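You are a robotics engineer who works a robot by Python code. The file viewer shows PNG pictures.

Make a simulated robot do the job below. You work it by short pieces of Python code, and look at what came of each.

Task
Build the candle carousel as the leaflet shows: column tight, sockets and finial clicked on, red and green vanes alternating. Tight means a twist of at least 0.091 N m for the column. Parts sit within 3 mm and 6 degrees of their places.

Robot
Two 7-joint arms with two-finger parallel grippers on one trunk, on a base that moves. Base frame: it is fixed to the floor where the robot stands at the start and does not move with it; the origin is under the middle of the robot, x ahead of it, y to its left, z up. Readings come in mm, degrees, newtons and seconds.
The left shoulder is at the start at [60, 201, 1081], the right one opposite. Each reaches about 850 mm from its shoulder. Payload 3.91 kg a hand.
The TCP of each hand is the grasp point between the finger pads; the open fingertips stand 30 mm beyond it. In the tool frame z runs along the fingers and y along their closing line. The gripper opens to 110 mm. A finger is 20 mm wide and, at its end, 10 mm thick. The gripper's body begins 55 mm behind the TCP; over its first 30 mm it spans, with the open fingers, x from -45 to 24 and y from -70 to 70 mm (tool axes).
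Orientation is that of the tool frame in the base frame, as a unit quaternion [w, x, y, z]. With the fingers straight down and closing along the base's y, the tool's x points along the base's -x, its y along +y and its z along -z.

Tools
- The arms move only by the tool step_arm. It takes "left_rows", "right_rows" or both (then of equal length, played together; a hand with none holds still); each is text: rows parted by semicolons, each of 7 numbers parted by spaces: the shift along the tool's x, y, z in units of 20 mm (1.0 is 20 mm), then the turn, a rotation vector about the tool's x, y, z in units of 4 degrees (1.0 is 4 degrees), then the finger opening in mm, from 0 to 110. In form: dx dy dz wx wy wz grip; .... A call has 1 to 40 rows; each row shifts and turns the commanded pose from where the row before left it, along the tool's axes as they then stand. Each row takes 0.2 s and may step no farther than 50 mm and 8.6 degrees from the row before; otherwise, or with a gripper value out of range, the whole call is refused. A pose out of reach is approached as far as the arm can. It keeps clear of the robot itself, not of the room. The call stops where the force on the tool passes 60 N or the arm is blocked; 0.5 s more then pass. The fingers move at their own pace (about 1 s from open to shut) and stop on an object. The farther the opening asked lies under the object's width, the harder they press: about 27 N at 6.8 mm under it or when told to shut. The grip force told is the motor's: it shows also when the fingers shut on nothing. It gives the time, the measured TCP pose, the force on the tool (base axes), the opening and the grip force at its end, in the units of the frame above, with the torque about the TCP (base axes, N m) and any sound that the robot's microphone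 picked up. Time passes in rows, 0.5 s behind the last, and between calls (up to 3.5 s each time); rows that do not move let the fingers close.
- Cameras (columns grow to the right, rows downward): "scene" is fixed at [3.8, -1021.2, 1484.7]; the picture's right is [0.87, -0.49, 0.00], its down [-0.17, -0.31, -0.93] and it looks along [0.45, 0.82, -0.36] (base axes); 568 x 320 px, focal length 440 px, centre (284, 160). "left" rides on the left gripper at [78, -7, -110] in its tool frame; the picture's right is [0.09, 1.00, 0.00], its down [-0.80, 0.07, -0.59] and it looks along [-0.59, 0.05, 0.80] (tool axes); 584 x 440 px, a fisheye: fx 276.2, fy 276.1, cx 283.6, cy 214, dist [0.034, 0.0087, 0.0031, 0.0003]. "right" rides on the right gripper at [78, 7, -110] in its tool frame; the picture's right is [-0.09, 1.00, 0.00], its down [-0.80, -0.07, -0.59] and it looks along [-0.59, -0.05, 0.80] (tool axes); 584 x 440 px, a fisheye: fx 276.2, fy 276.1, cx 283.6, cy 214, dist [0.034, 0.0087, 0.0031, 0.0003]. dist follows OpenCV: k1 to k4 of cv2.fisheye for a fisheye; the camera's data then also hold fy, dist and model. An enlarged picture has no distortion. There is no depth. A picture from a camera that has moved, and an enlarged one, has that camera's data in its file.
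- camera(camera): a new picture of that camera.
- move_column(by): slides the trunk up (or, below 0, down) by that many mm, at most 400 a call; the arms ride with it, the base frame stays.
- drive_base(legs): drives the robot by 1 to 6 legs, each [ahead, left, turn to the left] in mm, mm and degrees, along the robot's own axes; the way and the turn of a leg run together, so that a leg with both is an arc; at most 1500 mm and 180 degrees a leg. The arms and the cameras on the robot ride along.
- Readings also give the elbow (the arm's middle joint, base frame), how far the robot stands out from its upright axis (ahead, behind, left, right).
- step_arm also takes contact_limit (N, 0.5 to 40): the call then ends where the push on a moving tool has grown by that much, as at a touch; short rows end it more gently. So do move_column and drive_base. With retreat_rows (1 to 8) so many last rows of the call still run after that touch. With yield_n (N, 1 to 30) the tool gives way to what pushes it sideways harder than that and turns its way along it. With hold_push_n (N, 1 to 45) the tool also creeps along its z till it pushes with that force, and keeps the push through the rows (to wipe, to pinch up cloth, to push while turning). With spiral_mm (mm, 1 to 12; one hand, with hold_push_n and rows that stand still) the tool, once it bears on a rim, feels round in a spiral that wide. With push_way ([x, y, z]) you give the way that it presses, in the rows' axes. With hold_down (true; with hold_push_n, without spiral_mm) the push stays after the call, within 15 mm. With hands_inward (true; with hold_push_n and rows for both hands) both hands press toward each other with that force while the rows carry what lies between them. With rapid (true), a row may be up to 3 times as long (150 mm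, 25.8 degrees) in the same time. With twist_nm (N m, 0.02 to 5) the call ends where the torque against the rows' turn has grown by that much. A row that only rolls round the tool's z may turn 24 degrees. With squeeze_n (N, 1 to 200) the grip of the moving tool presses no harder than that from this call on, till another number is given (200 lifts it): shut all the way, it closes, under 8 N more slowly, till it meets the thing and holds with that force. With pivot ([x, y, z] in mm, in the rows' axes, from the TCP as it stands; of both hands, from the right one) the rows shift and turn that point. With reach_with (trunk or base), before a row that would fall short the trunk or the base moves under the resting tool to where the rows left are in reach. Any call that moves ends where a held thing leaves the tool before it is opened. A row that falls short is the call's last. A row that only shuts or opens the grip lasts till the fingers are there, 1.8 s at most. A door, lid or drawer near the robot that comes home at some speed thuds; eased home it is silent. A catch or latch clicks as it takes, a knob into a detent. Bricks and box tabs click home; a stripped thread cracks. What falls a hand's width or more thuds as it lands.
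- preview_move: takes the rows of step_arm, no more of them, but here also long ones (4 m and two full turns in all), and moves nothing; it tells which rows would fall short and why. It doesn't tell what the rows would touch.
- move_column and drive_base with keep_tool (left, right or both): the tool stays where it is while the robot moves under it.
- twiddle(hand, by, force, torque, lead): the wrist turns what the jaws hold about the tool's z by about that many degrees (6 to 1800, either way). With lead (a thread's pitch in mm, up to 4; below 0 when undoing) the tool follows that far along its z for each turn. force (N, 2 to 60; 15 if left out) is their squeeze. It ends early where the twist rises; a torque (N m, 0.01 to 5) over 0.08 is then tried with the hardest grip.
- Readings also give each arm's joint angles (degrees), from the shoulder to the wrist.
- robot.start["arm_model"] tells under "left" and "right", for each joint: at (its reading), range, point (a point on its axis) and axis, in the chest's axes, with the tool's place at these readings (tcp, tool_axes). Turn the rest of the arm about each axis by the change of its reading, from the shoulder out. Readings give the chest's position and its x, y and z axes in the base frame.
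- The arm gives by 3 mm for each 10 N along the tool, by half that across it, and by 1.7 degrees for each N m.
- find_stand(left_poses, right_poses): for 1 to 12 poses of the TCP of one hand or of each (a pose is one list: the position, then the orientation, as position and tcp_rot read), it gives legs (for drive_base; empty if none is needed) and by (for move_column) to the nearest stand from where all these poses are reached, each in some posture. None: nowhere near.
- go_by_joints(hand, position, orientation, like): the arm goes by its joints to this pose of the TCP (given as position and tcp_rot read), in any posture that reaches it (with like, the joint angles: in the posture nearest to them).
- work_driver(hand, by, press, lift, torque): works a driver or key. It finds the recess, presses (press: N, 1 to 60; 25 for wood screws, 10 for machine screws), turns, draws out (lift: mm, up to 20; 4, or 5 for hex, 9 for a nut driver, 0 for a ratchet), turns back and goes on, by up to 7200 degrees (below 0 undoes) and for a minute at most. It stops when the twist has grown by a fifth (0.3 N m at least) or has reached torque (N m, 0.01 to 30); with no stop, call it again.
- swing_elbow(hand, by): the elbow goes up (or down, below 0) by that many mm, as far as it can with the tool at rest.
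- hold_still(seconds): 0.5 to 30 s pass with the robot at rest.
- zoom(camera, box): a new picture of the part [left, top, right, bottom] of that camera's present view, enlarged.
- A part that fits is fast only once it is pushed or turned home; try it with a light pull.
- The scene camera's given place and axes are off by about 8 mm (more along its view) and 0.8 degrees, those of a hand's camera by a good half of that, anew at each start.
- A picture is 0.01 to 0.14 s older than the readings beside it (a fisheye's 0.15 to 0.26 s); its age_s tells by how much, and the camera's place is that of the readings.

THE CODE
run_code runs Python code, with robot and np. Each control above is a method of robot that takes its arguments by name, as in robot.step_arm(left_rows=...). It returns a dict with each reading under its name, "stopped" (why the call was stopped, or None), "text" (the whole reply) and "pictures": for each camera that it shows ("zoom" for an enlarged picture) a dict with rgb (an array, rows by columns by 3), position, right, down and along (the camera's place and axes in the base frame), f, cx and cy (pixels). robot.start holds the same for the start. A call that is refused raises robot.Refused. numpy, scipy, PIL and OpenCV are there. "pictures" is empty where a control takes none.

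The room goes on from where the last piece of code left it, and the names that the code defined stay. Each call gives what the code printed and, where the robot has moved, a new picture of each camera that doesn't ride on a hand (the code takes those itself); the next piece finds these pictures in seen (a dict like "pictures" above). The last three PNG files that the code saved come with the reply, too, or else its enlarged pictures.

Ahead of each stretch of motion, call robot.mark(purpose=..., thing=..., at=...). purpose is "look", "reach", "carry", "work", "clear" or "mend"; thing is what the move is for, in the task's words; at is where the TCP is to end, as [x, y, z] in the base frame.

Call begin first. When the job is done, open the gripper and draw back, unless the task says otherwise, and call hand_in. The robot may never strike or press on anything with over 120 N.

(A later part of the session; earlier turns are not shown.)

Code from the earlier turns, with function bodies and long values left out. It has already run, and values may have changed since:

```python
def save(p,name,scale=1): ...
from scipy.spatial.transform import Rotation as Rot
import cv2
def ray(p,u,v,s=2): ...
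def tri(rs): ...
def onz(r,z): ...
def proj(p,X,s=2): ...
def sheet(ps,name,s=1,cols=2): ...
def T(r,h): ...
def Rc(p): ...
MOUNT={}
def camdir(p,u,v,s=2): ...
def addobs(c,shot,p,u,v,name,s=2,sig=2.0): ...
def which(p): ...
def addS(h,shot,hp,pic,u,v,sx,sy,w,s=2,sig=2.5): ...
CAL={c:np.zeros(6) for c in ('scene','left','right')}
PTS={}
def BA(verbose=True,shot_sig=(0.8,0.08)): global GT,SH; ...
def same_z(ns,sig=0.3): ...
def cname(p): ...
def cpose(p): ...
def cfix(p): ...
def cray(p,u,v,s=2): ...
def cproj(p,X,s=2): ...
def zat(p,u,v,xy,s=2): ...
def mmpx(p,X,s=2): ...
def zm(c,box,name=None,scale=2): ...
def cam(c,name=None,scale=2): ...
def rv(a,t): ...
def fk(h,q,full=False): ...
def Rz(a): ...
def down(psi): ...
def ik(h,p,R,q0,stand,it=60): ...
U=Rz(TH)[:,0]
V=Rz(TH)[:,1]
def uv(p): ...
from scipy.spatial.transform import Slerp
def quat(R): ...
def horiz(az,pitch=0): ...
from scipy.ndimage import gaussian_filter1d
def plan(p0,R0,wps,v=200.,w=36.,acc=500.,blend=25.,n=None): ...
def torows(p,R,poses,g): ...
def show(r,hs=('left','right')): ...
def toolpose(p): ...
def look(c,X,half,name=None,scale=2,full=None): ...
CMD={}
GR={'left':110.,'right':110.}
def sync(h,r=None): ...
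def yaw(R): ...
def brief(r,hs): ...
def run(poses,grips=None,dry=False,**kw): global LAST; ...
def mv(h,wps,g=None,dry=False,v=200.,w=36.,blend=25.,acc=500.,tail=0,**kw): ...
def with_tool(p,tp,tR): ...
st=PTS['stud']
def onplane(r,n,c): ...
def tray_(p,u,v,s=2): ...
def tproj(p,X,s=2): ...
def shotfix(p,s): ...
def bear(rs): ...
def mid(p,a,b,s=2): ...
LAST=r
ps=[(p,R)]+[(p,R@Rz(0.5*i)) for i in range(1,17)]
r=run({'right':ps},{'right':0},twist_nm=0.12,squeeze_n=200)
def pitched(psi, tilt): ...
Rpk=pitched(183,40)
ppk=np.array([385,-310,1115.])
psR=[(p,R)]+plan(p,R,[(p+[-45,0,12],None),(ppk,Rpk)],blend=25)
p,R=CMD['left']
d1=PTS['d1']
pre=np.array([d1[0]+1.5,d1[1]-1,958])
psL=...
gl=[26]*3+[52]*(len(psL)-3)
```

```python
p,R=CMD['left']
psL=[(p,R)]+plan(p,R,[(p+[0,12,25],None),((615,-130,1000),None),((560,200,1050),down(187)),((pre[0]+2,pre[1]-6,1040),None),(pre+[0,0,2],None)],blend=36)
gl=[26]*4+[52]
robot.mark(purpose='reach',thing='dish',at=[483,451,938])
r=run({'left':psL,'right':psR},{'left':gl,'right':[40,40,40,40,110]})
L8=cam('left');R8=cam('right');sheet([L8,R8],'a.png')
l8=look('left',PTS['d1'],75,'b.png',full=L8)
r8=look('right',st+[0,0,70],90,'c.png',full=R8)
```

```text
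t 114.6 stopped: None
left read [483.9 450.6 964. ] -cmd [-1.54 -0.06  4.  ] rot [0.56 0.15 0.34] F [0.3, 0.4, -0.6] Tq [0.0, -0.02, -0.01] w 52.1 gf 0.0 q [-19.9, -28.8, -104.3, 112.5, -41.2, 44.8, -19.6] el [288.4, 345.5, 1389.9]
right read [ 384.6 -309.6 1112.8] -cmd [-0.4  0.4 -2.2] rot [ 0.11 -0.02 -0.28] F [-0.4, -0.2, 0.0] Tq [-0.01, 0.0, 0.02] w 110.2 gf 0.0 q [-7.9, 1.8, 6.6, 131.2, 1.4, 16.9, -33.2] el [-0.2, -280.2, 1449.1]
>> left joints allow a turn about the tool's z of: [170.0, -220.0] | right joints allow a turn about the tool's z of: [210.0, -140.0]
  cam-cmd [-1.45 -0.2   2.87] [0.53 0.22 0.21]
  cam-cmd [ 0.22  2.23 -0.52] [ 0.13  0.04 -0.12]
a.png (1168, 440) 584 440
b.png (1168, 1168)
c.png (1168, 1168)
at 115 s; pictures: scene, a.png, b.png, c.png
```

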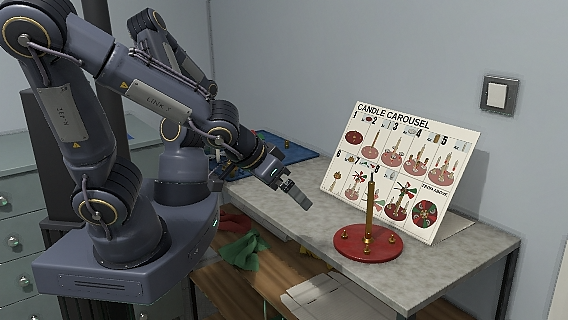

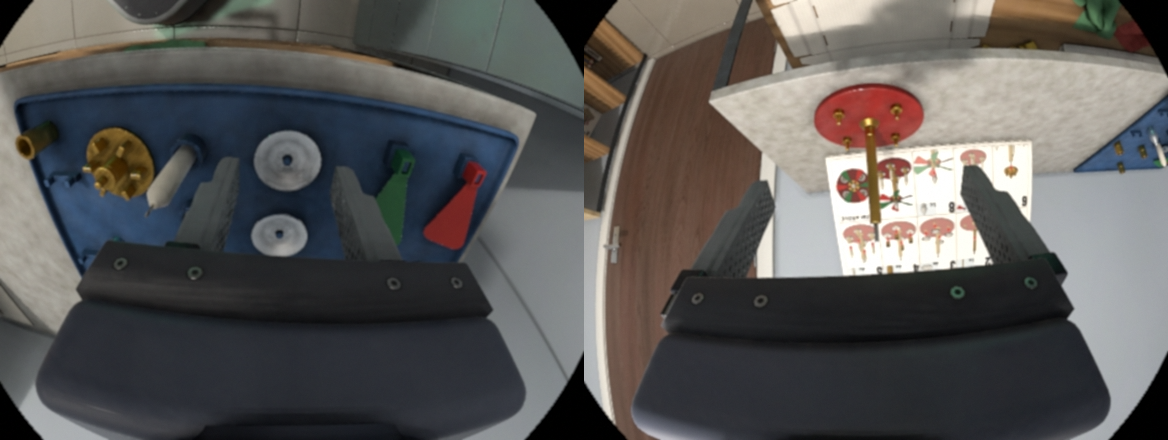

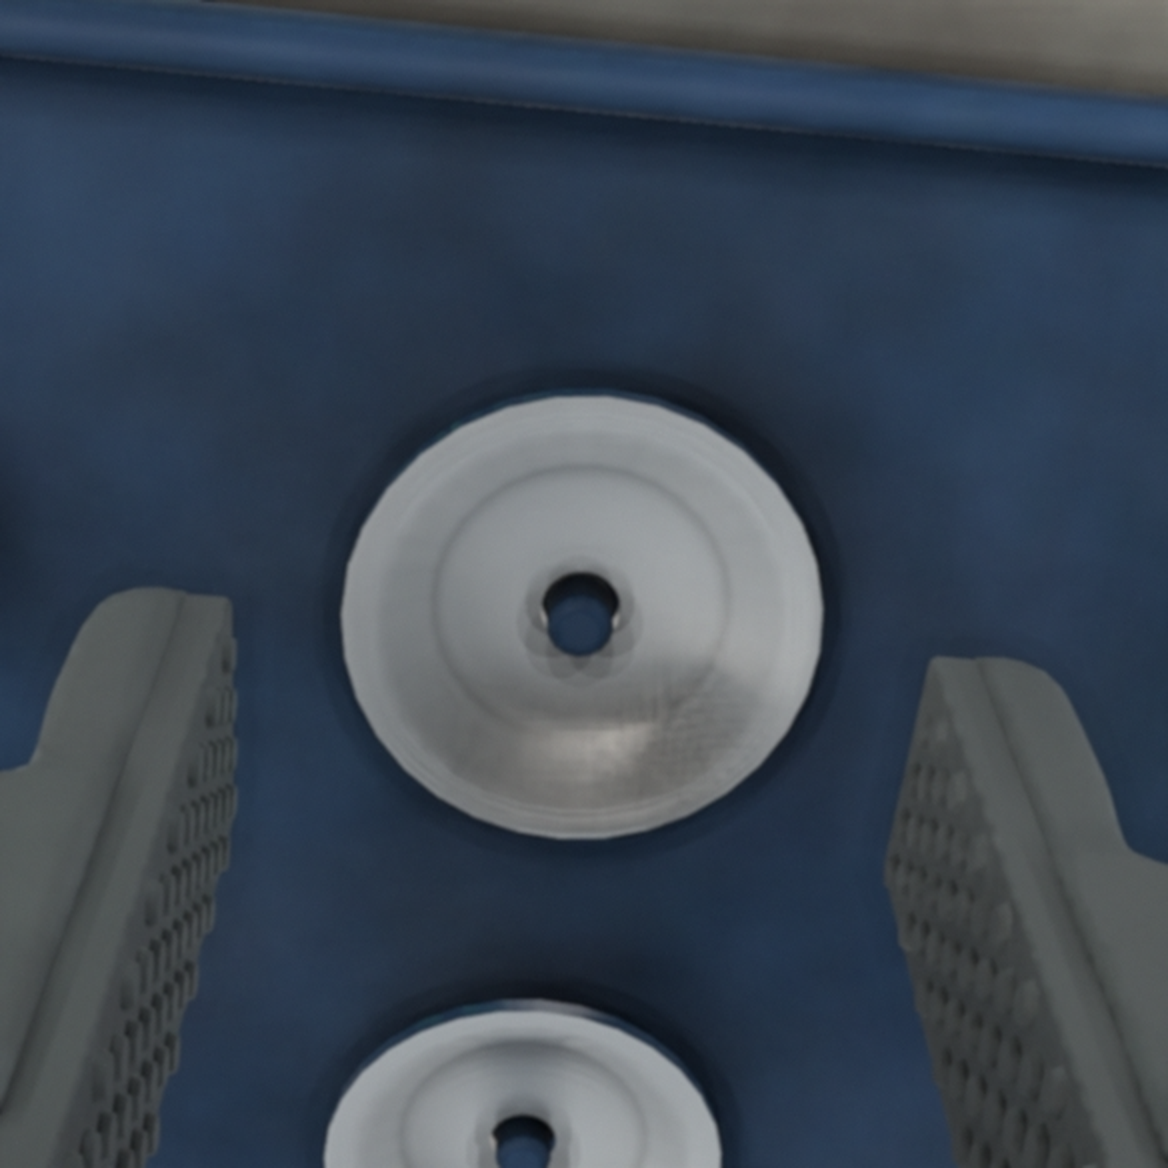

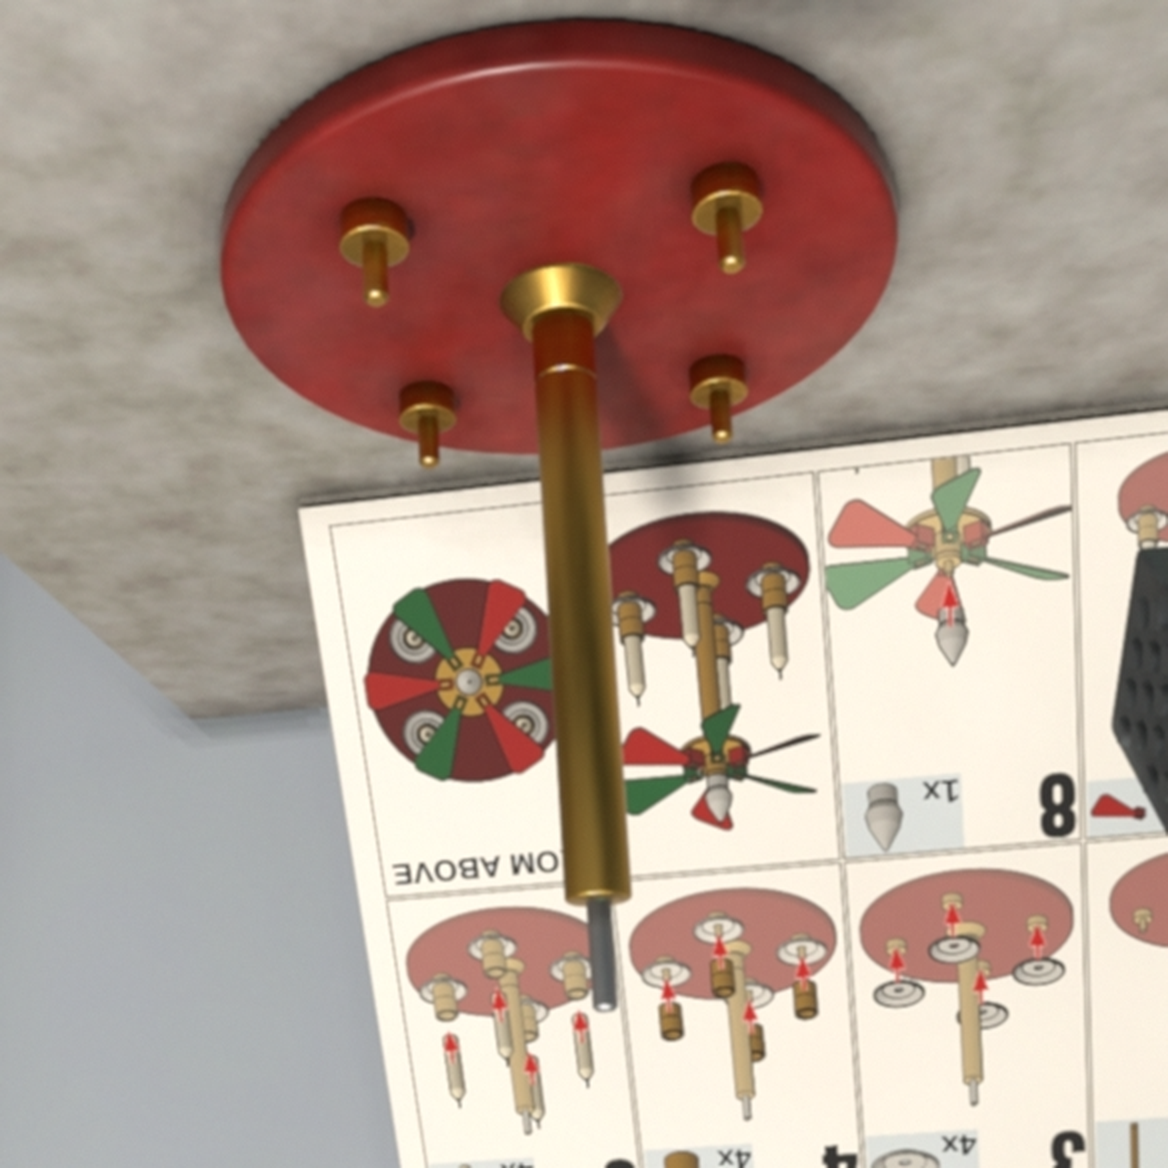

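```python
from scipy.ndimage import map_coordinates,gaussian_filter
from scipy.optimize import minimize
sync('left');sync('right')
def projN(q,X):
    d=np.asarray(X,float)-q['position'];z=d@q['along'];return np.stack([q['f']*(d@q['right'])/z+q['cx'],q['f']*(d@q['down'])/z+q['cy']],-1)
def tfix(p):
    h=p['cam'];t,Rm=MOUNT[h];R=Rm@Rot.from_rotvec(np.radians(CAL[h][3:])).as_matrix();q=dict(p);q.update(position=t+Rm@CAL[h][:3],right=R[:,0],down=R[:,1],along=R[:,2]);return q
def wfix(p,tp=None):
    """calibrated picture in world axes; tp: assumed tool position"""
    q=cfix(p)
    if tp is not None: q['position']=q['position']+np.array(tp)-toolpose(p)[0]
    return q
def circ(q,c,r,z,arc='all',span=90,n=48):
    c=np.array(c,float);a0=np.arctan2(*(q['position']-c)[[1,0]])
    if arc=='all': a=np.linspace(0,2*np.pi,n+1)
    elif arc=='near': a=a0+np.radians(np.linspace(-span,span,n//2+1))
    elif arc=='far': a=a0+np.pi+np.radians(np.linspace(-span,span,n//2+1))
    else: a=a0+np.radians(np.linspace(arc[0],arc[1],n//2+1))
    return np.stack([c[0]+r*np.cos(a),c[1]+r*np.sin(a),np.full(len(a),c[2]+z)],-1)
def sil(q,c,r,z0,z1,n=12,r1=None,side=(1,-1)):
    c=np.array(c,float);d=(q['position']-c)[:2];a0=np.arctan2(d[1],d[0]);out=[]
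    for s in side:
        rr=np.linspace(r,r if r1 is None else r1,n);a=a0+s*np.arccos(r/np.linalg.norm(d))
        out.append(np.stack([c[0]+rr*np.cos(a),c[1]+rr*np.sin(a),c[2]+np.linspace(z0,z1,n)],-1))
    return out
def grads(q,sg):
    key=('G',round(sg,2))
    if key not in q:
        I=np.sqrt(np.asarray(q['rgb'],float)+8)*16
        q[key]=[(gaussian_filter(I[...,k],sg,order=(0,1)),gaussian_filter(I[...,k],sg,order=(1,0))) for k in range(3)]
    return q[key]
def score(q,curves,T_,sg,R=None,c=None):
    G=grads(q,sg);T_=np.atleast_2d(T_)
    X=np.vstack([(cv[1:]+cv[:-1])/2 for cv in curves]);D=np.vstack([cv[1:]-cv[:-1] for cv in curves])
    t=projN(q,X+D/2)-projN(q,X-D/2);L=np.linalg.norm(t,axis=1);nx,ny=-t[:,1]/L,t[:,0]/L
    uvp=projN(q,X[None]+T_[:,None]);co=[uvp[...,1],uvp[...,0]];e=0;f=0
    for gx,gy in G:
        a=map_coordinates(gx,co,order=1);b=map_coordinates(gy,co,order=1);e=e+(a*nx+b*ny)**2;f=f+(a*ny-b*nx)**2
    e=np.maximum(np.sqrt(e)-0.5*np.sqrt(f),0)*sg
    return (e/(e+8))@L/L.sum()
def efit(q,curves,basis=None,rng=3.0,sg=1.3):
    c=np.vstack(curves).mean(0);v=c-q['position'];v/=np.linalg.norm(v)
    if basis is None:
        a=np.cross(v,[0,0,1.]);a/=np.linalg.norm(a);basis=[a,np.cross(v,a)]
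    B=np.array(basis,float);mp=np.linalg.norm(c-q['position'])/q['f']
    stp=max(mp*1.5,rng/20);g=np.arange(-rng,rng+1e-6,stp)
    Gd=np.array(np.meshgrid(*([g]*min(2,len(B))),indexing='ij')).reshape(min(2,len(B)),-1).T
    if len(B)>2: Gd=np.c_[Gd,np.zeros((len(Gd),len(B)-2))]
    s=score(q,curves,Gd@B,max(sg,stp/mp*0.8));x=Gd[s.argmax()]
    S=minimize(lambda x:-score(q,curves,x@B,sg)[0],x,method='Nelder-Mead',options=dict(initial_simplex=np.vstack([x,x+np.eye(len(B))*stp*.6]),xatol=.005,fatol=1e-5))
    return S.x@B,-S.fun,v
def overlay(q,sets,s=2,crop=None):
    I=cv2.resize(np.asarray(q['rgb']).astype('uint8'),None,fx=s,fy=s,interpolation=cv2.INTER_CUBIC)
    for curves,col in sets:
        for cv in curves:
            for u,v in (projN(q,cv)+.5)*s-.5: cv2.circle(I,(int(round(u*16)),int(round(v*16))),18,col,-1,cv2.LINE_AA,4)
    return {'rgb':I}
def shift(curves,t): return [c+t for c in curves]
def twin(p):
    """picture in a frame with world axes whose origin is the TCP"""
    return wfix(p,np.zeros(3))
q=twin(l8);tp=CMD['left'][0]
for rr in (20.6,20.8,21,21.2):
    c=PTS['d1']-tp+[0,0,1.2];cv=[circ(q,c,rr,0)]
    t,s,v=efit(q,cv,basis=np.eye(3),rng=4);print(rr,c+t,c+t+tp,s)
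c=PTS['d1']-tp+[0,0,1.2];cv=[circ(q,c,21,0)];t,s,v=efit(q,cv,basis=np.eye(3)[:2],rng=4);print(c+t,s)
hole=[circ(q,c+t,3.4,-4.2)]
save(overlay(q,[(shift(cv,t),(255,0,0)),(hole,(0,255,0))]),'a.png')
print('peg top',onz(ray(q,580,626),(PTS['d1']-tp)[2]),'hole near edge z',zat(wfix(l8,0*tp)|{'cam':'left'},581,572,(c+t)[:2]+3.4*np.array([-1,-.1])) if 0 else '')
for z in (-3,-4,-5,-6): print(z,[onz(ray(q,*a),(c+t)[2]+z)-(c+t) for a in ((581,572),(542,612),(620,612),(581,467),(436,600),(729,600))])
```

```text
20.6 [ -1.43   0.92 -46.69] [482.52 451.45 916.75] 0.8568222106538489
20.8 [ -0.73   1.11 -48.18] [483.21 451.64 915.25] 0.8568233510939767
21 [ -0.04   1.3  -49.68] [483.91 451.83 913.75] 0.8568225232386001
21.2 [  0.65   1.48 -51.17] [484.6  452.01 912.27] 0.856822347114674
[  0.55   1.45 -51.  ] 0.8352903540500385
a.png (1168, 1168)
peg top [  0.52   1.32 -52.2 ] hole near edge z 
-3 [array([-4.24, -0.96, -3.  ]), array([ 0.2, -3.5, -3. ]), array([-1.27,  3.27, -3.  ]), array([-13.53,  -3.09,  -3.  ]), array([  1.06, -12.92,  -3.  ]), array([-4.44, 12.44, -3.  ])]
-4 [array([-3.81, -0.85, -4.  ]), array([ 0.65, -3.4 , -4.  ]), array([-0.82,  3.42, -4.  ]), array([-13.16,  -2.99,  -4.  ]), array([  1.52, -12.87,  -4.  ]), array([-4.01, 12.64, -4.  ])]
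-5 [array([-3.38, -0.73, -5.  ]), array([ 1.11, -3.3 , -5.  ]), array([-0.38,  3.56, -5.  ]), array([-12.79,  -2.88,  -5.  ]), array([  1.99, -12.83,  -5.  ]), array([-3.58, 12.84, -5.  ])]
-6 [array([-2.95, -0.61, -6.  ]), array([ 1.57, -3.2 , -6.  ]), array([ 0.07,  3.7 , -6.  ]), array([-12.41,  -2.78,  -6.  ]), array([  2.45, -12.79,  -6.  ]), array([-3.15, 13.04, -6.  ])]
at 115 s; pictures: a.png
```

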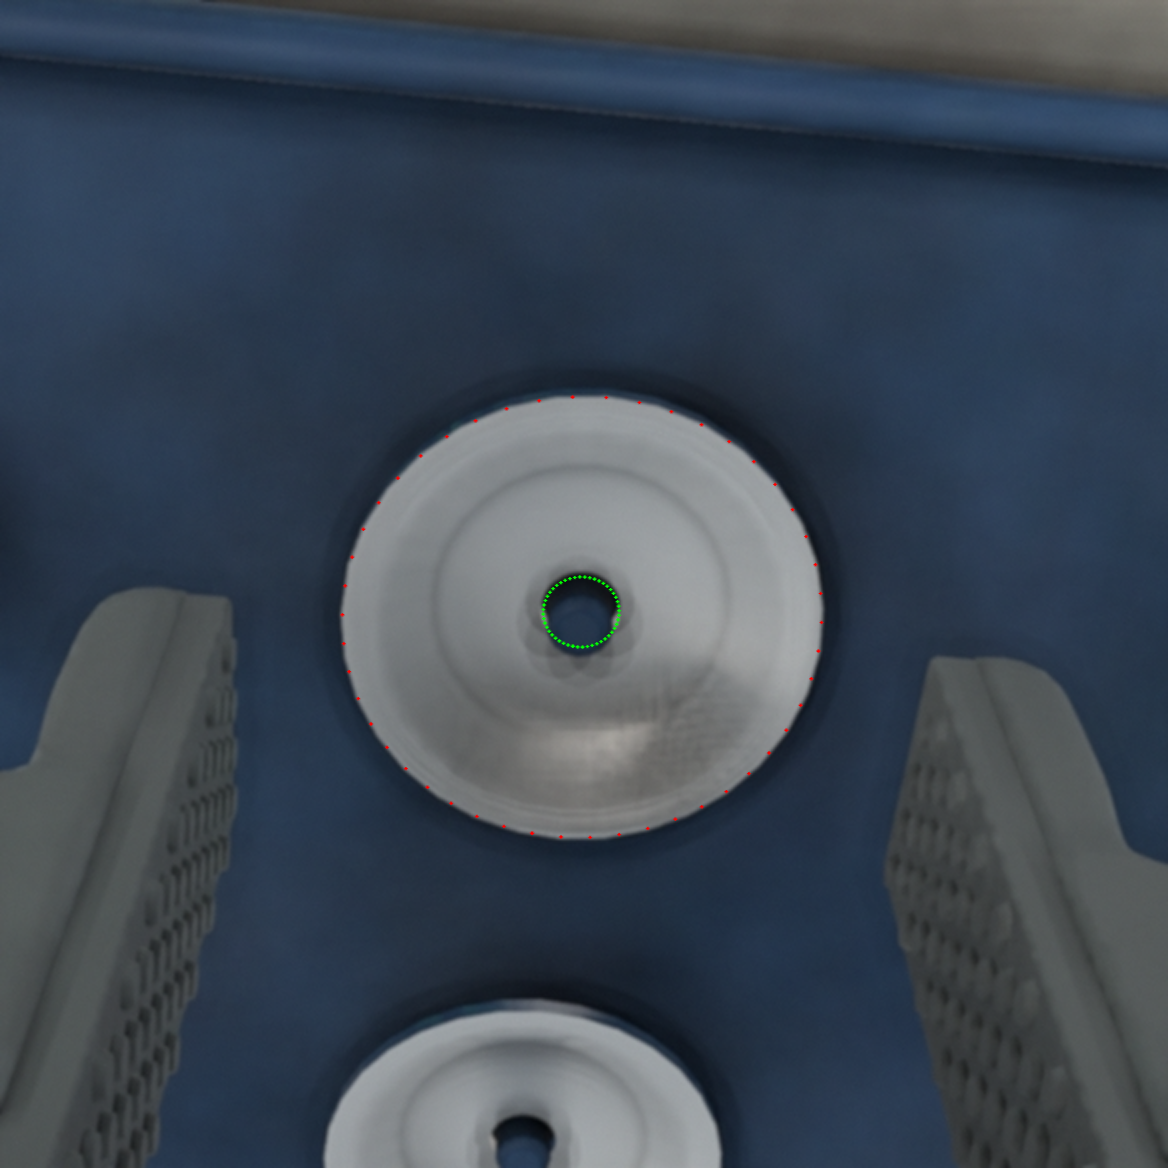

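```python
def grasp(h,dp,R,w,sq,v=80,wait=1):
    p,R0=CMD[h];ps=plan(p,R0,[(p+dp,R)],v=v,acc=250);ps=ps+[ps[-1]]*wait
    return run({h:ps+[ps[-1]]},{h:[w]*len(ps)+[0]},squeeze_n=sq)
r=grasp('left',np.array([0.3,1.4,-24.4]),down(187),50,15)
L9=cam('left');l9=zm('left',[215,120,355,260],'a.png')
# clearance model
def cylpts(c,r,z0,z1,n=16,dz=4.):
    a=np.linspace(0,2*np.pi,n,endpoint=False);z=np.linspace(z0,z1,max(2,int((z1-z0)/dz)+1))
    return np.array([[c[0]+r*np.cos(t),c[1]+r*np.sin(t),k] for k in z for t in a])
OB={'column':np.vstack([cylpts(st,8,915,1065),cylpts(st,3,1065,1091.5)])}
for k in ('pE','pN','pF','pW'): OB[k]=np.vstack([cylpts(PTS[k],3,915,929),cylpts(PTS[k],8,908,915)])
for k in ('c1','c2','c3','c4'): OB[k]=np.vstack([cylpts(PTS[k],6.5,900,964),cylpts(PTS[k],1,964,978),cylpts(PTS[k],11,900,912)])
for k in ('sA','sB','sC','sD'): OB[k]=cylpts(PTS[k],10,900,930)
for k in ('d2','d3','d4'): OB[k]=cylpts(PTS[k],21,911,913,32)
OB['hub']=np.vstack([cylpts(PTS['hub'],29,900,904,32),cylpts(PTS['hub'],25,904,916,32),cylpts(PTS['hub'],10,904,926),cylpts(PTS['hub'],3,926,935)])
OB['finial']=np.vstack([cylpts(PTS['finial'],10.5,900,925),cylpts(PTS['finial'],4,925,943)])
for k in ('g1','g2','g3','r1','r2','r3'):
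    OB[k]=np.array([PTS[k]*[1,1,0]+U*u+V*v*(4.5+max(0,u-7)*.25)+[0,0,z] for u in np.arange(-7,75,4.) for v in (-1,0,1) for z in ((910,923) if u<8 else (919+v*u*.16,))])
OB['leaflet']=np.array([np.array([703,37,897])*a+np.array([755,-383,897])*(1-a)+b*np.array([147,22,263]) for a in np.linspace(0,1,43) for b in np.linspace(0,1,31)])
OB['wall']=np.array([U*911+V*v+[0,0,z] for v in np.arange(100,600,8.) for z in np.arange(900,1300,8.)])
def sdbox(P,lo,hi):
    lo=np.array(lo);hi=np.array(hi);d=np.maximum(lo-P,P-hi);return np.linalg.norm(np.maximum(d,0),axis=1)+np.minimum(d.max(1),0)
def sdcyl(P,c,r,z0,z1):
    d=np.c_[np.hypot(P[:,0]-c[0],P[:,1]-c[1])-r,np.maximum(z0-P[:,2],P[:,2]-z1)];return np.linalg.norm(np.maximum(d,0),axis=1)+np.minimum(d.max(1),0)
def gdist(P,w,held=None):
    A=P*[1,1,1];A[:,1]=np.abs(A[:,1])
    D={'tip':sdbox(A,[-10,w/2,4],[10,w/2+10.5,30]),'finger':sdbox(A,[-11,w/2,-55],[11,w/2+16,6]),'body':sdbox(P,[-45,-70,-95],[24,70,-55]),
       'flange':sdcyl(P,(0,0),38,-135,-95),'wrist':sdcyl(P,(0,0),46,-260,-135),'cam':np.linalg.norm(P-[80,-7,-113],axis=1)-23,'bracket':sdbox(P,[35,-15,-145],[80,8,-108])}
    if held: 
        for i,hd in enumerate(held): D['held%d'%i]=sdcyl(P,*hd)
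    return D
def clear(ps,w,held=None,skip=(),lim=14,p0=None):
    ps=([p0] if p0 else [])+list(ps);w=list(w)+[w[-1]]*len(ps) if np.ndim(w) else [w]*len(ps);res={}
    ob=dict(OB);pr,Rr=CMD['right'];ob['right']=np.array([pr+Rr@[x,y,z] for x in (-12,12) for y in (-70,-55,55,70) for z in range(-90,31,10)]+[pr+Rr@[x,y,z] for x in (-45,24) for y in range(-70,71,10) for z in (-55,-90)]+[pr+Rr@[x,0,z] for x in (-48,) for z in range(-260,-90,10)])
    for i in range(len(ps)-1):
        sl=Slerp([0,1],Rot.from_matrix([ps[i][1],ps[i+1][1]]))
        for f in (0.25,0.5,0.75,1):
            p=ps[i][0]*(1-f)+ps[i+1][0]*f;R=sl(f).as_matrix()
            for k,P_ in ob.items():
                if k in skip: continue
                Q=(P_-p)@R;Q=Q[np.linalg.norm(Q-[0,0,-100],axis=1)<220]
                if len(Q)==0: continue
                for n,d in gdist(Q,w[i],held).items():
                    m=d.min()
                    if m<lim and m<res.get((k,n),(99,))[0]: res[(k,n)]=(round(float(m),1),i)
    print('clearance (%d rows):'%len(ps),res);return res
```

```text
t 117.2 stopped: None
left read [484.4 452.9 940.2] -cmd [0.16 0.97 1.16] rot [-0.11 -0.01 -0.12] F [-0.4, -0.5, 0.8] Tq [0.02, 0.03, 0.02] w 40.0 gf 12.9 q [-25.0, -32.0, -109.5, 112.2, -45.1, 42.6, -17.4] el [295.3, 365.0, 1373.3]
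>> left joints allow a turn about the tool's z of: [170.0, -210.0]
  cam-cmd [0.6  0.71 0.08] [ 0.08  0.   -0.28]
a.png (1168, 1168)
at 117 s; pictures: scene, a.png
```

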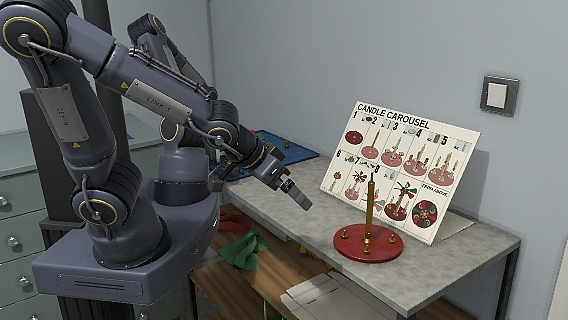

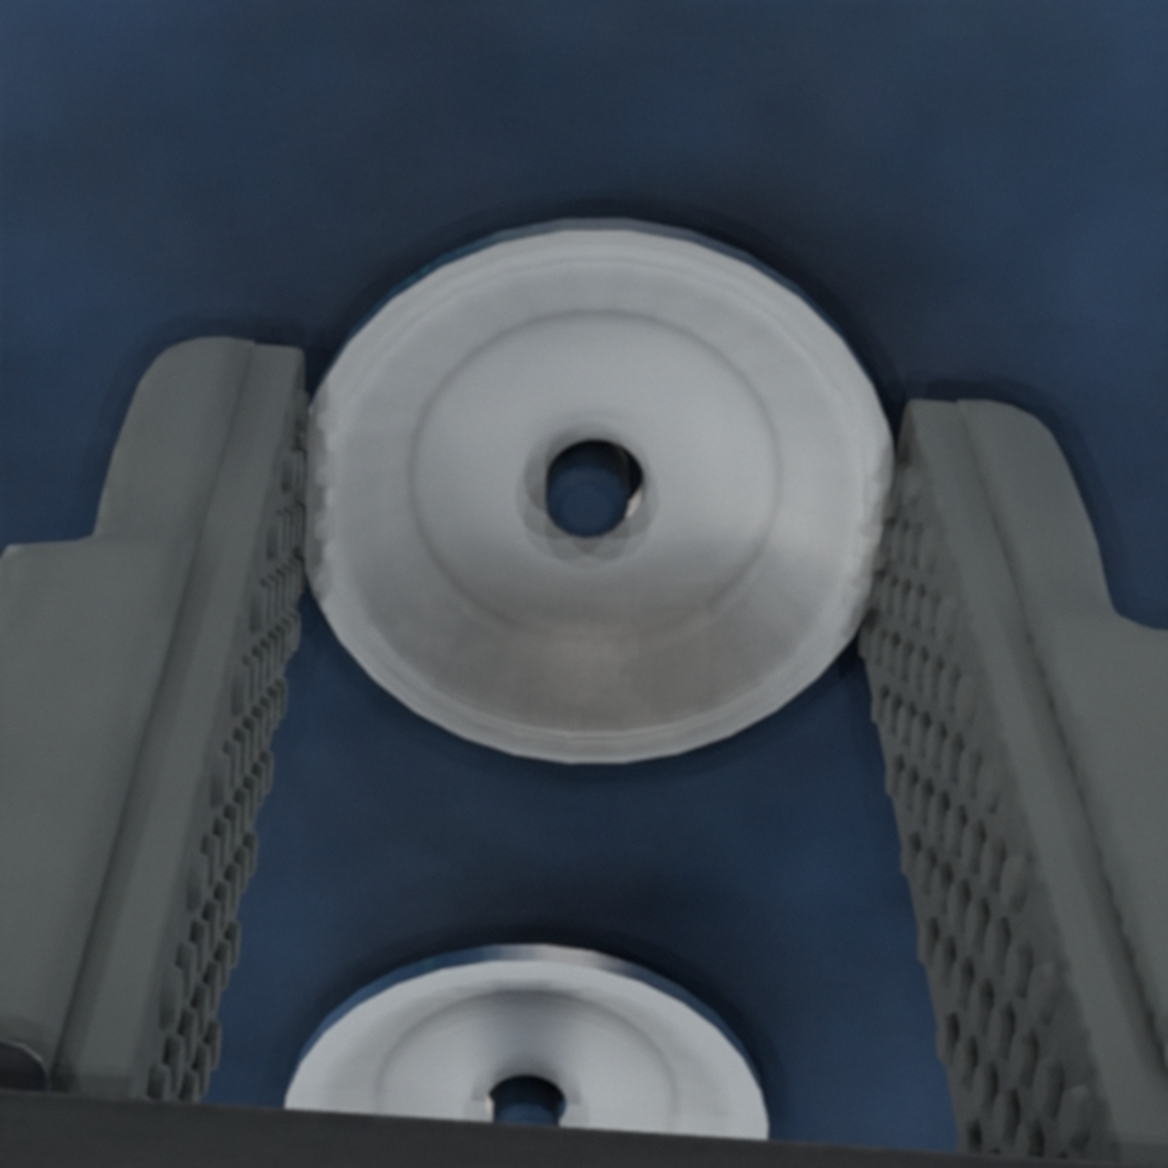

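```python
def fit_dish_hand(pic,c0):
    q=twin(pic);cv=[circ(q,c0,21.1,0,(-55,55)),circ(q,c0,21.1,0,(125,235))]
    t,s,v=efit(q,cv,basis=np.eye(3),rng=3);return c0+t,s,q,shift(cv,t)
c,s,q,cv=fit_dish_hand(l9,np.array([0,0,-26.]));print(c,s)
R=CMD['left'][1];HT=R.T@c;print('in tool',HT)
def carry_path(wps,**kw): return plan(*CMD['left'],wps,**kw)
p,R=CMD['left'];Rt=down(178.9)
tgt=PTS['pE']+[0,0,6.2+4]-Rt@HT
ps=carry_path([(p+[0,0,105],None),((590,250,1050),None),((675,-180,1035),Rt),((tgt[0]+3,tgt[1]+8,1030),None),(tgt,None)],blend=30,v=220)
clear(ps,40,held=[((0,0),21.5,25,33)]);run({'left':ps},dry=True)
```

```text
[ -0.22  -0.07 -26.65] 0.8316828161965216
in tool [ 0.23 -0.04 26.65]
clearance (25 rows): {('column', 'body'): (12.2, 23), ('column', 'flange'): (11.8, 23), ('pE', 'held0'): (4.0, 23), ('column', 'wrist'): (13.1, 23)}
25 rows: every row is in reach
at 117 s; pictures: scene
```

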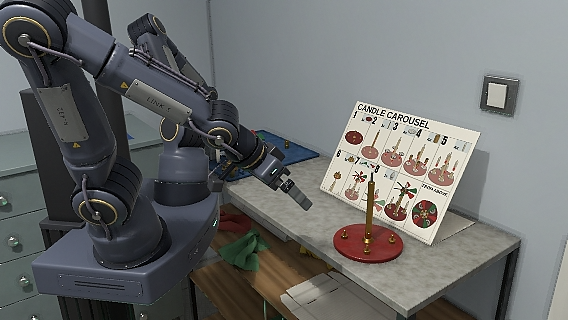

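```python
def plan(p0,R0,wps,v=200.,w=36.,acc=500.,blend=25.,n=None,alat=550.):
    Ps=[np.array(p0,float)]+[np.array(a[0],float) for a in wps];Rs=[R0]
    for a in wps: Rs.append(Rs[-1] if a[1] is None else a[1])
    k=v/w;L=[0]
    for i in range(len(wps)):
        ang=np.degrees(Rot.from_matrix(Rs[i].T@Rs[i+1]).magnitude());L.append(L[-1]+max(np.linalg.norm(Ps[i+1]-Ps[i]),ang*k,1e-3))
    L=np.array(L);N=1500;s=np.linspace(0,L[-1],N);ds=s[1]
    PP=np.array([np.interp(s,L,[p[j] for p in Ps]) for j in range(3)]).T
    Q=Slerp(L,Rot.from_matrix(np.array(Rs)))(s).as_quat()
    for i in range(1,N):
        if Q[i]@Q[i-1]<0: Q[i]*=-1
    vm=np.full(N,float(v))
    if len(wps)>1 and blend>0:
        sg=min(blend/2/ds,N/10)
        def sm(A):
            B=np.vstack([2*A[0]-A[:0:-1],A,2*A[-1]-A[-2::-1]]);return gaussian_filter1d(B,sg,axis=0)[N-1:2*N-1]
        PP=sm(PP);Q=sm(Q)
        kap=np.linalg.norm(np.gradient(np.gradient(PP,ds,axis=0),ds,axis=0),axis=1);vm=np.minimum(vm,np.sqrt(alat/(kap+1e-9)))
    vm[0]=vm[-1]=0
    for i in range(1,N): vm[i]=min(vm[i],np.sqrt(vm[i-1]**2+2*acc*ds))
    for i in range(N-2,-1,-1): vm[i]=min(vm[i],np.sqrt(vm[i+1]**2+2*acc*0.7*ds))
    tt=np.r_[0,np.cumsum(2*ds/(vm[1:]+vm[:-1]))]
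    m=n or max(1,int(np.ceil(tt[-1]/0.2-1e-6)));out=[]
    for x in np.interp(np.arange(1,m+1)/m*tt[-1],tt,s):
        out.append((np.array([np.interp(x,s,PP[:,j]) for j in range(3)]),Rot.from_quat([np.interp(x,s,Q[:,j]) for j in range(4)]).as_matrix()))
    out[-1]=(Ps[-1],Rs[-1]);return out
ps=carry_path([(p+[0,0,105],None),((590,250,1050),None),((675,-180,1035),Rt),((tgt[0]+3,tgt[1]+3,1035),None),(tgt,None)],blend=30,v=230)
res=clear(ps,40,held=[((0,0),21.5,25,33)])
robot.mark(purpose='carry',thing='dish',at=[float(a) for a in tgt-[0,0,18]])
r=run({'left':ps})
def views(X,hl=45,hs=26,hr=30,Xl=None):
    out={'left':look('left',X if Xl is None else Xl,hl),'scene':look('scene',X,hs),'right':look('right',X,hr)};return out
Vw=views(PTS['pE']+[0,0,0],70,30,30);sheet([Vw['left'],Vw['right'],Vw['scene']],'a.png')
```

```text
clearance (26 rows): {('column', 'body'): (12.2, 24), ('column', 'flange'): (12.0, 24), ('pE', 'held0'): (4.0, 24), ('column', 'wrist'): (13.1, 24)}
t 123.5 stopped: None
left read [ 667.8 -332.1  965.3] -cmd [-1.85  2.1  -0.75] rot [ 0.46 -0.12  0.07] F [0.1, 0.5, 0.1] Tq [0.02, 0.0, 0.05] w 40.0 gf 12.9 q [-21.7, 67.3, -16.4, 51.9, -5.1, 67.0, 54.0] el [498.8, -96.4, 1293.9]
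>> left joints allow a turn about the tool's z of: [240.0, -130.0]
  cam-cmd [-1.97  3.39 -1.71] [ 0.54 -0.28 -0.18]
a.png (1168, 1168) 584 584
at 124 s; pictures: scene, a.png
```

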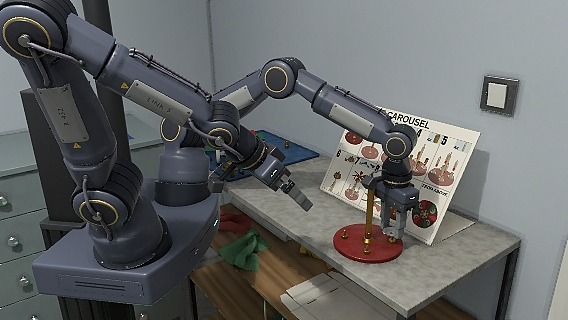

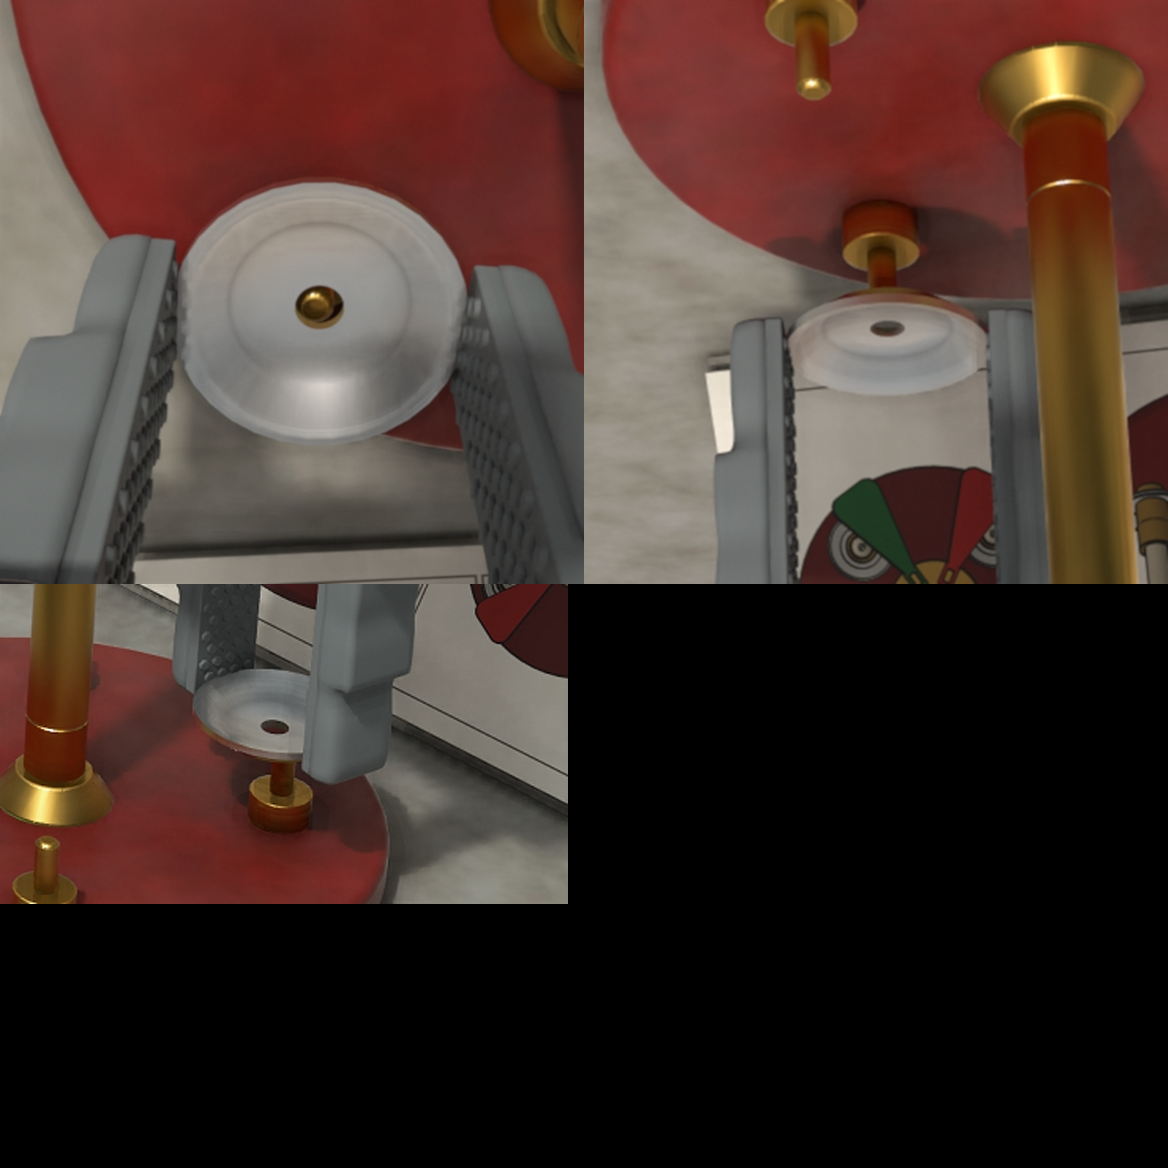

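```python
def m_peg(q,c): return [circ(q,c,7.9,-14.1,'near',120),circ(q,c,8,-21,'near',85)]+sil(q,c,8,-20.5,-14.5,6)+sil(q,c,3,-13.5,-5,8)
def m_pegtop(q,c): return [circ(q,c,3,-1.0,'all',n=24)]
def m_dish(q,c): return [circ(q,c,21.1,0),circ(q,c,3.5,-4.8,n=24)]
def offs(Vw,mp,Xp,mt,Xt,rng=4,name='a.png',s=1,prior=None,rt=None):
    A=[];b=[];ims=[];per={}
    for k,pic in Vw.items():
        fp=mp[k] if isinstance(mp,dict) else mp;ft=mt[k] if isinstance(mt,dict) else mt
        if fp is None or ft is None: continue
        q=wfix(pic);cp=fp(q,Xp);ct=ft(q,Xt)
        tp_,sp,v=efit(q,cp,rng=rng);tt,s_t,v2=efit(q,ct,rng=rt or rng)
        d=(Xp+tp_)-(Xt+tt);a=np.cross(v,[0,0,1.]);a/=np.linalg.norm(a);bb=np.cross(v,a)
        wgt={'left':1.5,'right':1.0,'scene':1.0}[k]
        A+=[a*wgt,bb*wgt*.7];b+=[d@a*wgt,d@bb*wgt*.7];per[k]=(a,bb,d)
        print(k,'part',tp_,round(sp,2),'target',tt,round(s_t,2),'lateral %.2f along'%(d@a),a)
        ims.append(overlay(q,[(shift(cp,tp_),(255,0,0)),(shift(ct,tt),(0,255,0))],s))
    if prior is not None: A.append(np.array([0,0,prior[1]]));b.append(prior[0]*prior[1])
    A=np.array(A);b=np.array(b);x=np.linalg.lstsq(A,b,rcond=None)[0];print('part - target',x,'res',A@x-b)
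    sheet(ims,name);return x
def held(HT):
    a,Ra=toolpose(cam('left'));b,_=T(LAST,'left');return (a+b)/2+Ra@HT
Vw['left']=look('left',PTS['pE']+[0,0,5],42)
x=offs(Vw,m_dish,held(HT),{'left':m_pegtop,'scene':m_peg,'right':m_peg},PTS['pE'])
```

```text
left part [-0.23  0.65 -0.1 ] 0.6 target [-0.05  3.27  0.07] 0.7 lateral -0.55 along [ 0.09 -1.    0.  ]
scene part [ 0.57 -0.41  0.17] 0.55 target [ 0.03 -0.23 -0.23] 0.61 lateral -2.84 along [ 0.72 -0.7   0.  ]
right part [ 1.16 -1.99  2.52] 0.58 target [1.09 0.39 1.91] 0.56 lateral -0.52 along [-0.05 -1.    0.  ]
part - target [-3.28  0.45 10.85] res [-0.29  0.13  0.18  0.2   0.24 -0.3 ]
a.png (1168, 1168) 584 584
at 124 s; pictures: a.png
```

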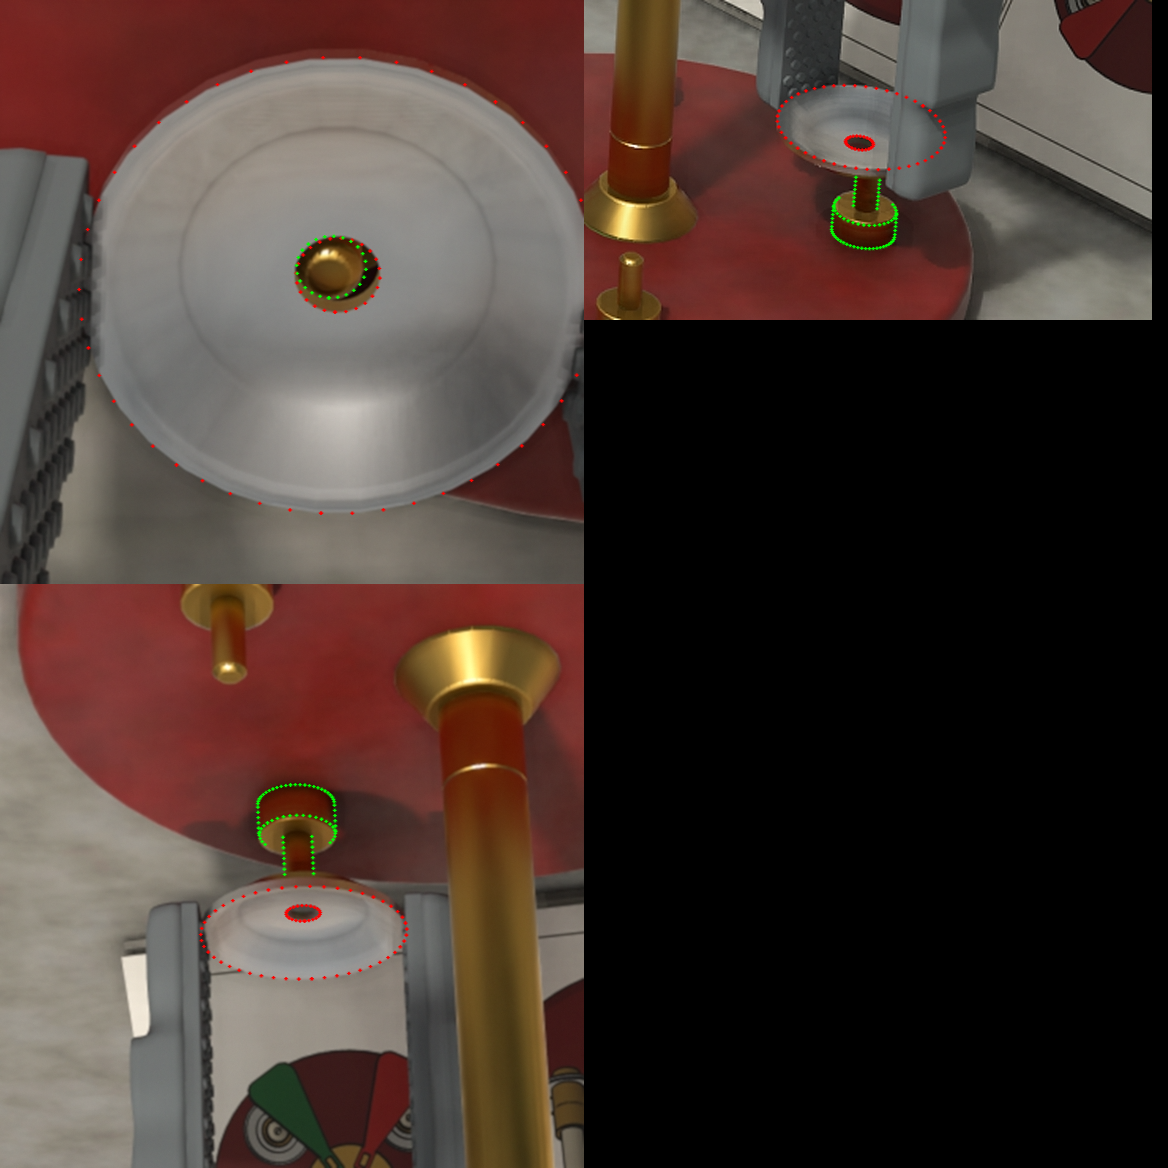

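```python
p,R=CMD['left']
q1=p+[-x[0],-x[1],-1.5];q2=p+[-x[0],-x[1],-3.0]
r=run({'left':[(q1,R),(q2,R)]})
Vw=views(PTS['pE']+[0,0,3],42,26,26)
x=offs(Vw,m_dish,held(HT),{'left':m_pegtop,'scene':m_peg,'right':m_peg},PTS['pE'])
```

```text
t 124.3 stopped: None
left read [ 671.5 -333.9  961.5] -cmd [-1.43  0.74 -1.55] rot [ 0.46 -0.12  0.07] F [-0.1, 0.2, 0.2] Tq [-0.04, 0.02, -0.01] w 40.0 gf 13.0 q [-21.2, 68.1, -16.3, 50.7, -5.1, 67.4, 53.7] el [504.2, -101.0, 1289.1]
>> left joints allow a turn about the tool's z of: [240.0, -130.0]
  cam-cmd [-0.21  1.8  -1.4 ] [ 0.66 -0.2  -0.09]
left part [0.52 0.45 0.31] 0.66 target [2.85 1.88 1.55] 0.65 lateral 0.32 along [ 0.1 -1.   0. ]
scene part [-0.18  0.38  0.25] 0.55 target [ 0.03 -0.22 -0.22] 0.58 lateral 0.46 along [ 0.72 -0.7   0.  ]
right part [ 1.62 -0.65  3.29] 0.58 target [1.03 0.24 1.81] 0.57 lateral -0.42 along [-0.06 -1.    0.  ]
part - target [-0.77 -0.32  8.11] res [-0.11 -0.94 -0.79  0.12  0.78  0.65]
a.png (1168, 1168) 584 584
at 124 s; pictures: scene, a.png
```

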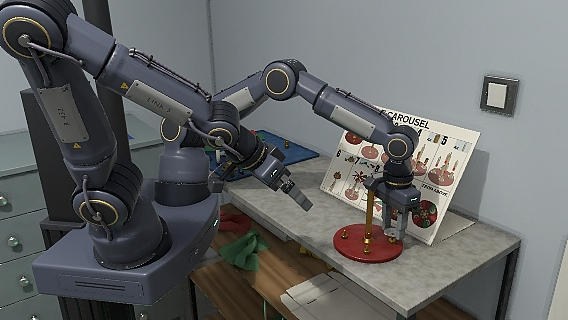

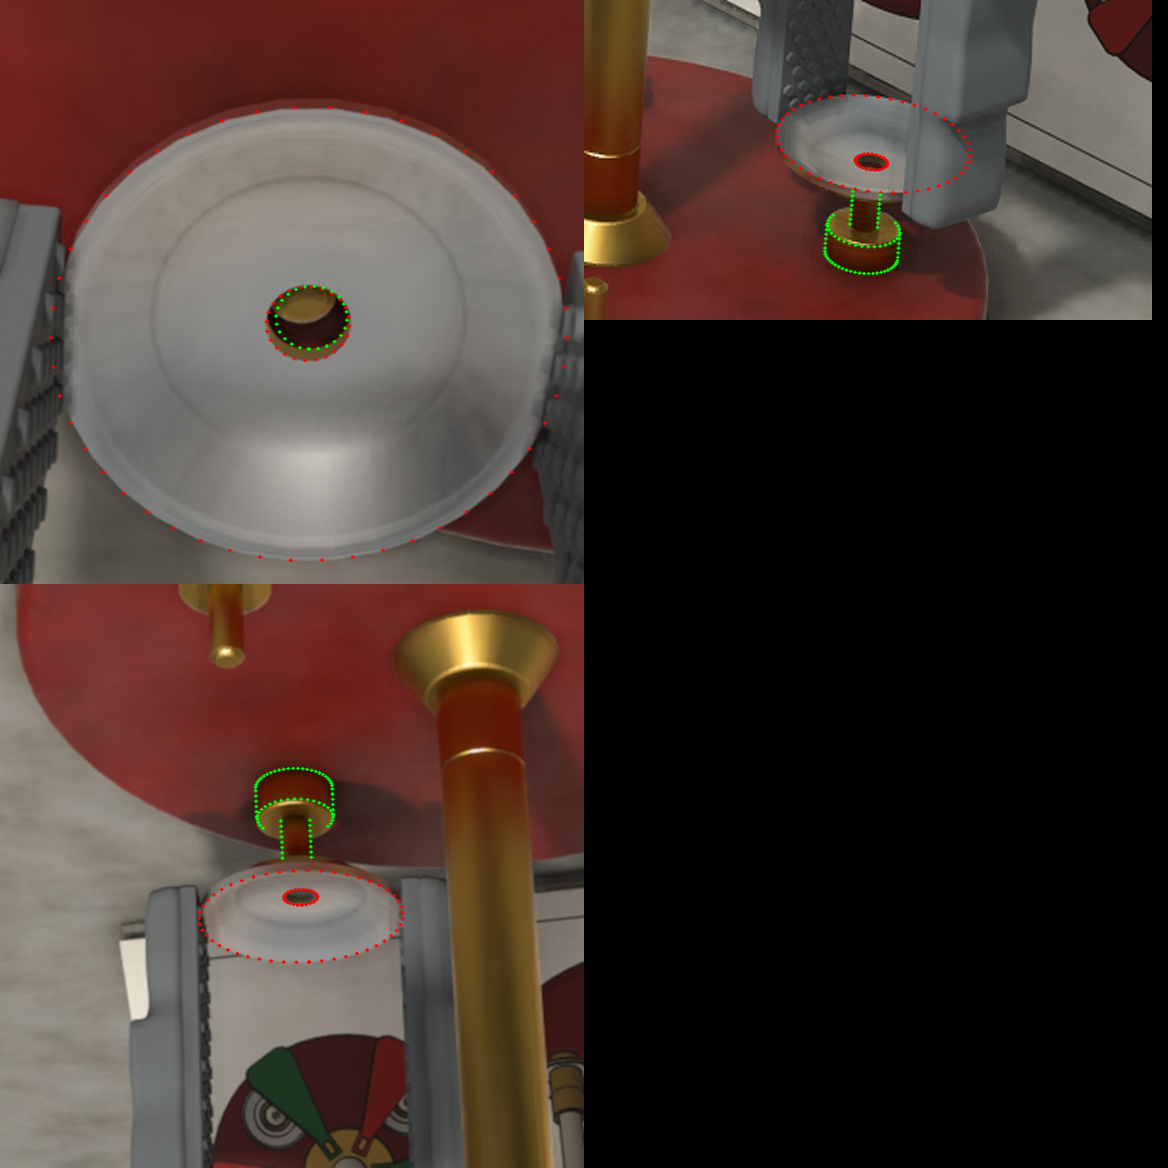

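```python
def lower(dxy,dz,first=1.5,step=3.0,**kw):
    p,R=CMD['left'];zs=[first]+list(np.linspace(first,dz,int(np.ceil((dz-first)/step))+1)[1:])
    return run({'left':[(p+[dxy[0],dxy[1],-z],R) for z in zs]},**kw)
r=lower((-0.5,-0.3),16.2,first=1.0,contact_limit=4)
Vw=views(PTS['pE']+[0,0,-8],42,26,26)
x=offs(Vw,m_dish,held(HT),{'left':m_pegtop,'scene':lambda q,c:[circ(q,c,8,-21,'near',85)]+sil(q,c,3,-10,-1.5,8),'right':lambda q,c:[circ(q,c,8,-21,'near',85)]+sil(q,c,3,-10,-1.5,8)},PTS['pE'])
```

```text
t 126.5 stopped: stopped in row 7 (left hand): the force on the tool changed by as much as was asked; the commanded pose now lies on the row's line, as far along as the tool got
left read [ 670.7 -334.9  948.2] -cmd [-1.73  0.04  1.35] rot [ 0.46 -0.12  0.07] F [-1.2, -1.1, 0.7] Tq [0.01, 0.02, 0.02] w 40.0 gf 13.4 q [-20.8, 69.2, -16.3, 51.0, -5.0, 65.8, 53.7] el [506.3, -102.0, 1285.1]
>> left joints allow a turn about the tool's z of: [240.0, -130.0] | stopped in row 7 (left hand): the force on the tool changed by as much as was asked; the commanded pose now lies on the row's line, as far along as the tool got
  cam-cmd [-0.09  1.42  1.  ] [ 0.48 -0.22 -0.03]
  resync [ 671.52 -334.21  948.02]
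left part [0.56 0.61 0.34] 0.61 target [1.12 0.6  0.68] 0.56 lateral -0.08 along [ 0.09 -1.    0.  ]
scene part [-0.32  0.59  0.33] 0.51 target [1.35 0.88 2.61] 0.57 lateral 0.27 along [ 0.72 -0.7   0.  ]
right part [1.42 0.1  2.63] 0.68 target [-0.02  0.55 -0.09] 0.53 lateral 0.04 along [-0.06 -1.    0.  ]
part - target [ 0.61 -0.06 -6.8 ] res [ 0.3   0.06  0.2  -2.08 -0.02  1.98]
a.png (1168, 1168) 584 584
at 126 s; pictures: scene, a.png
```

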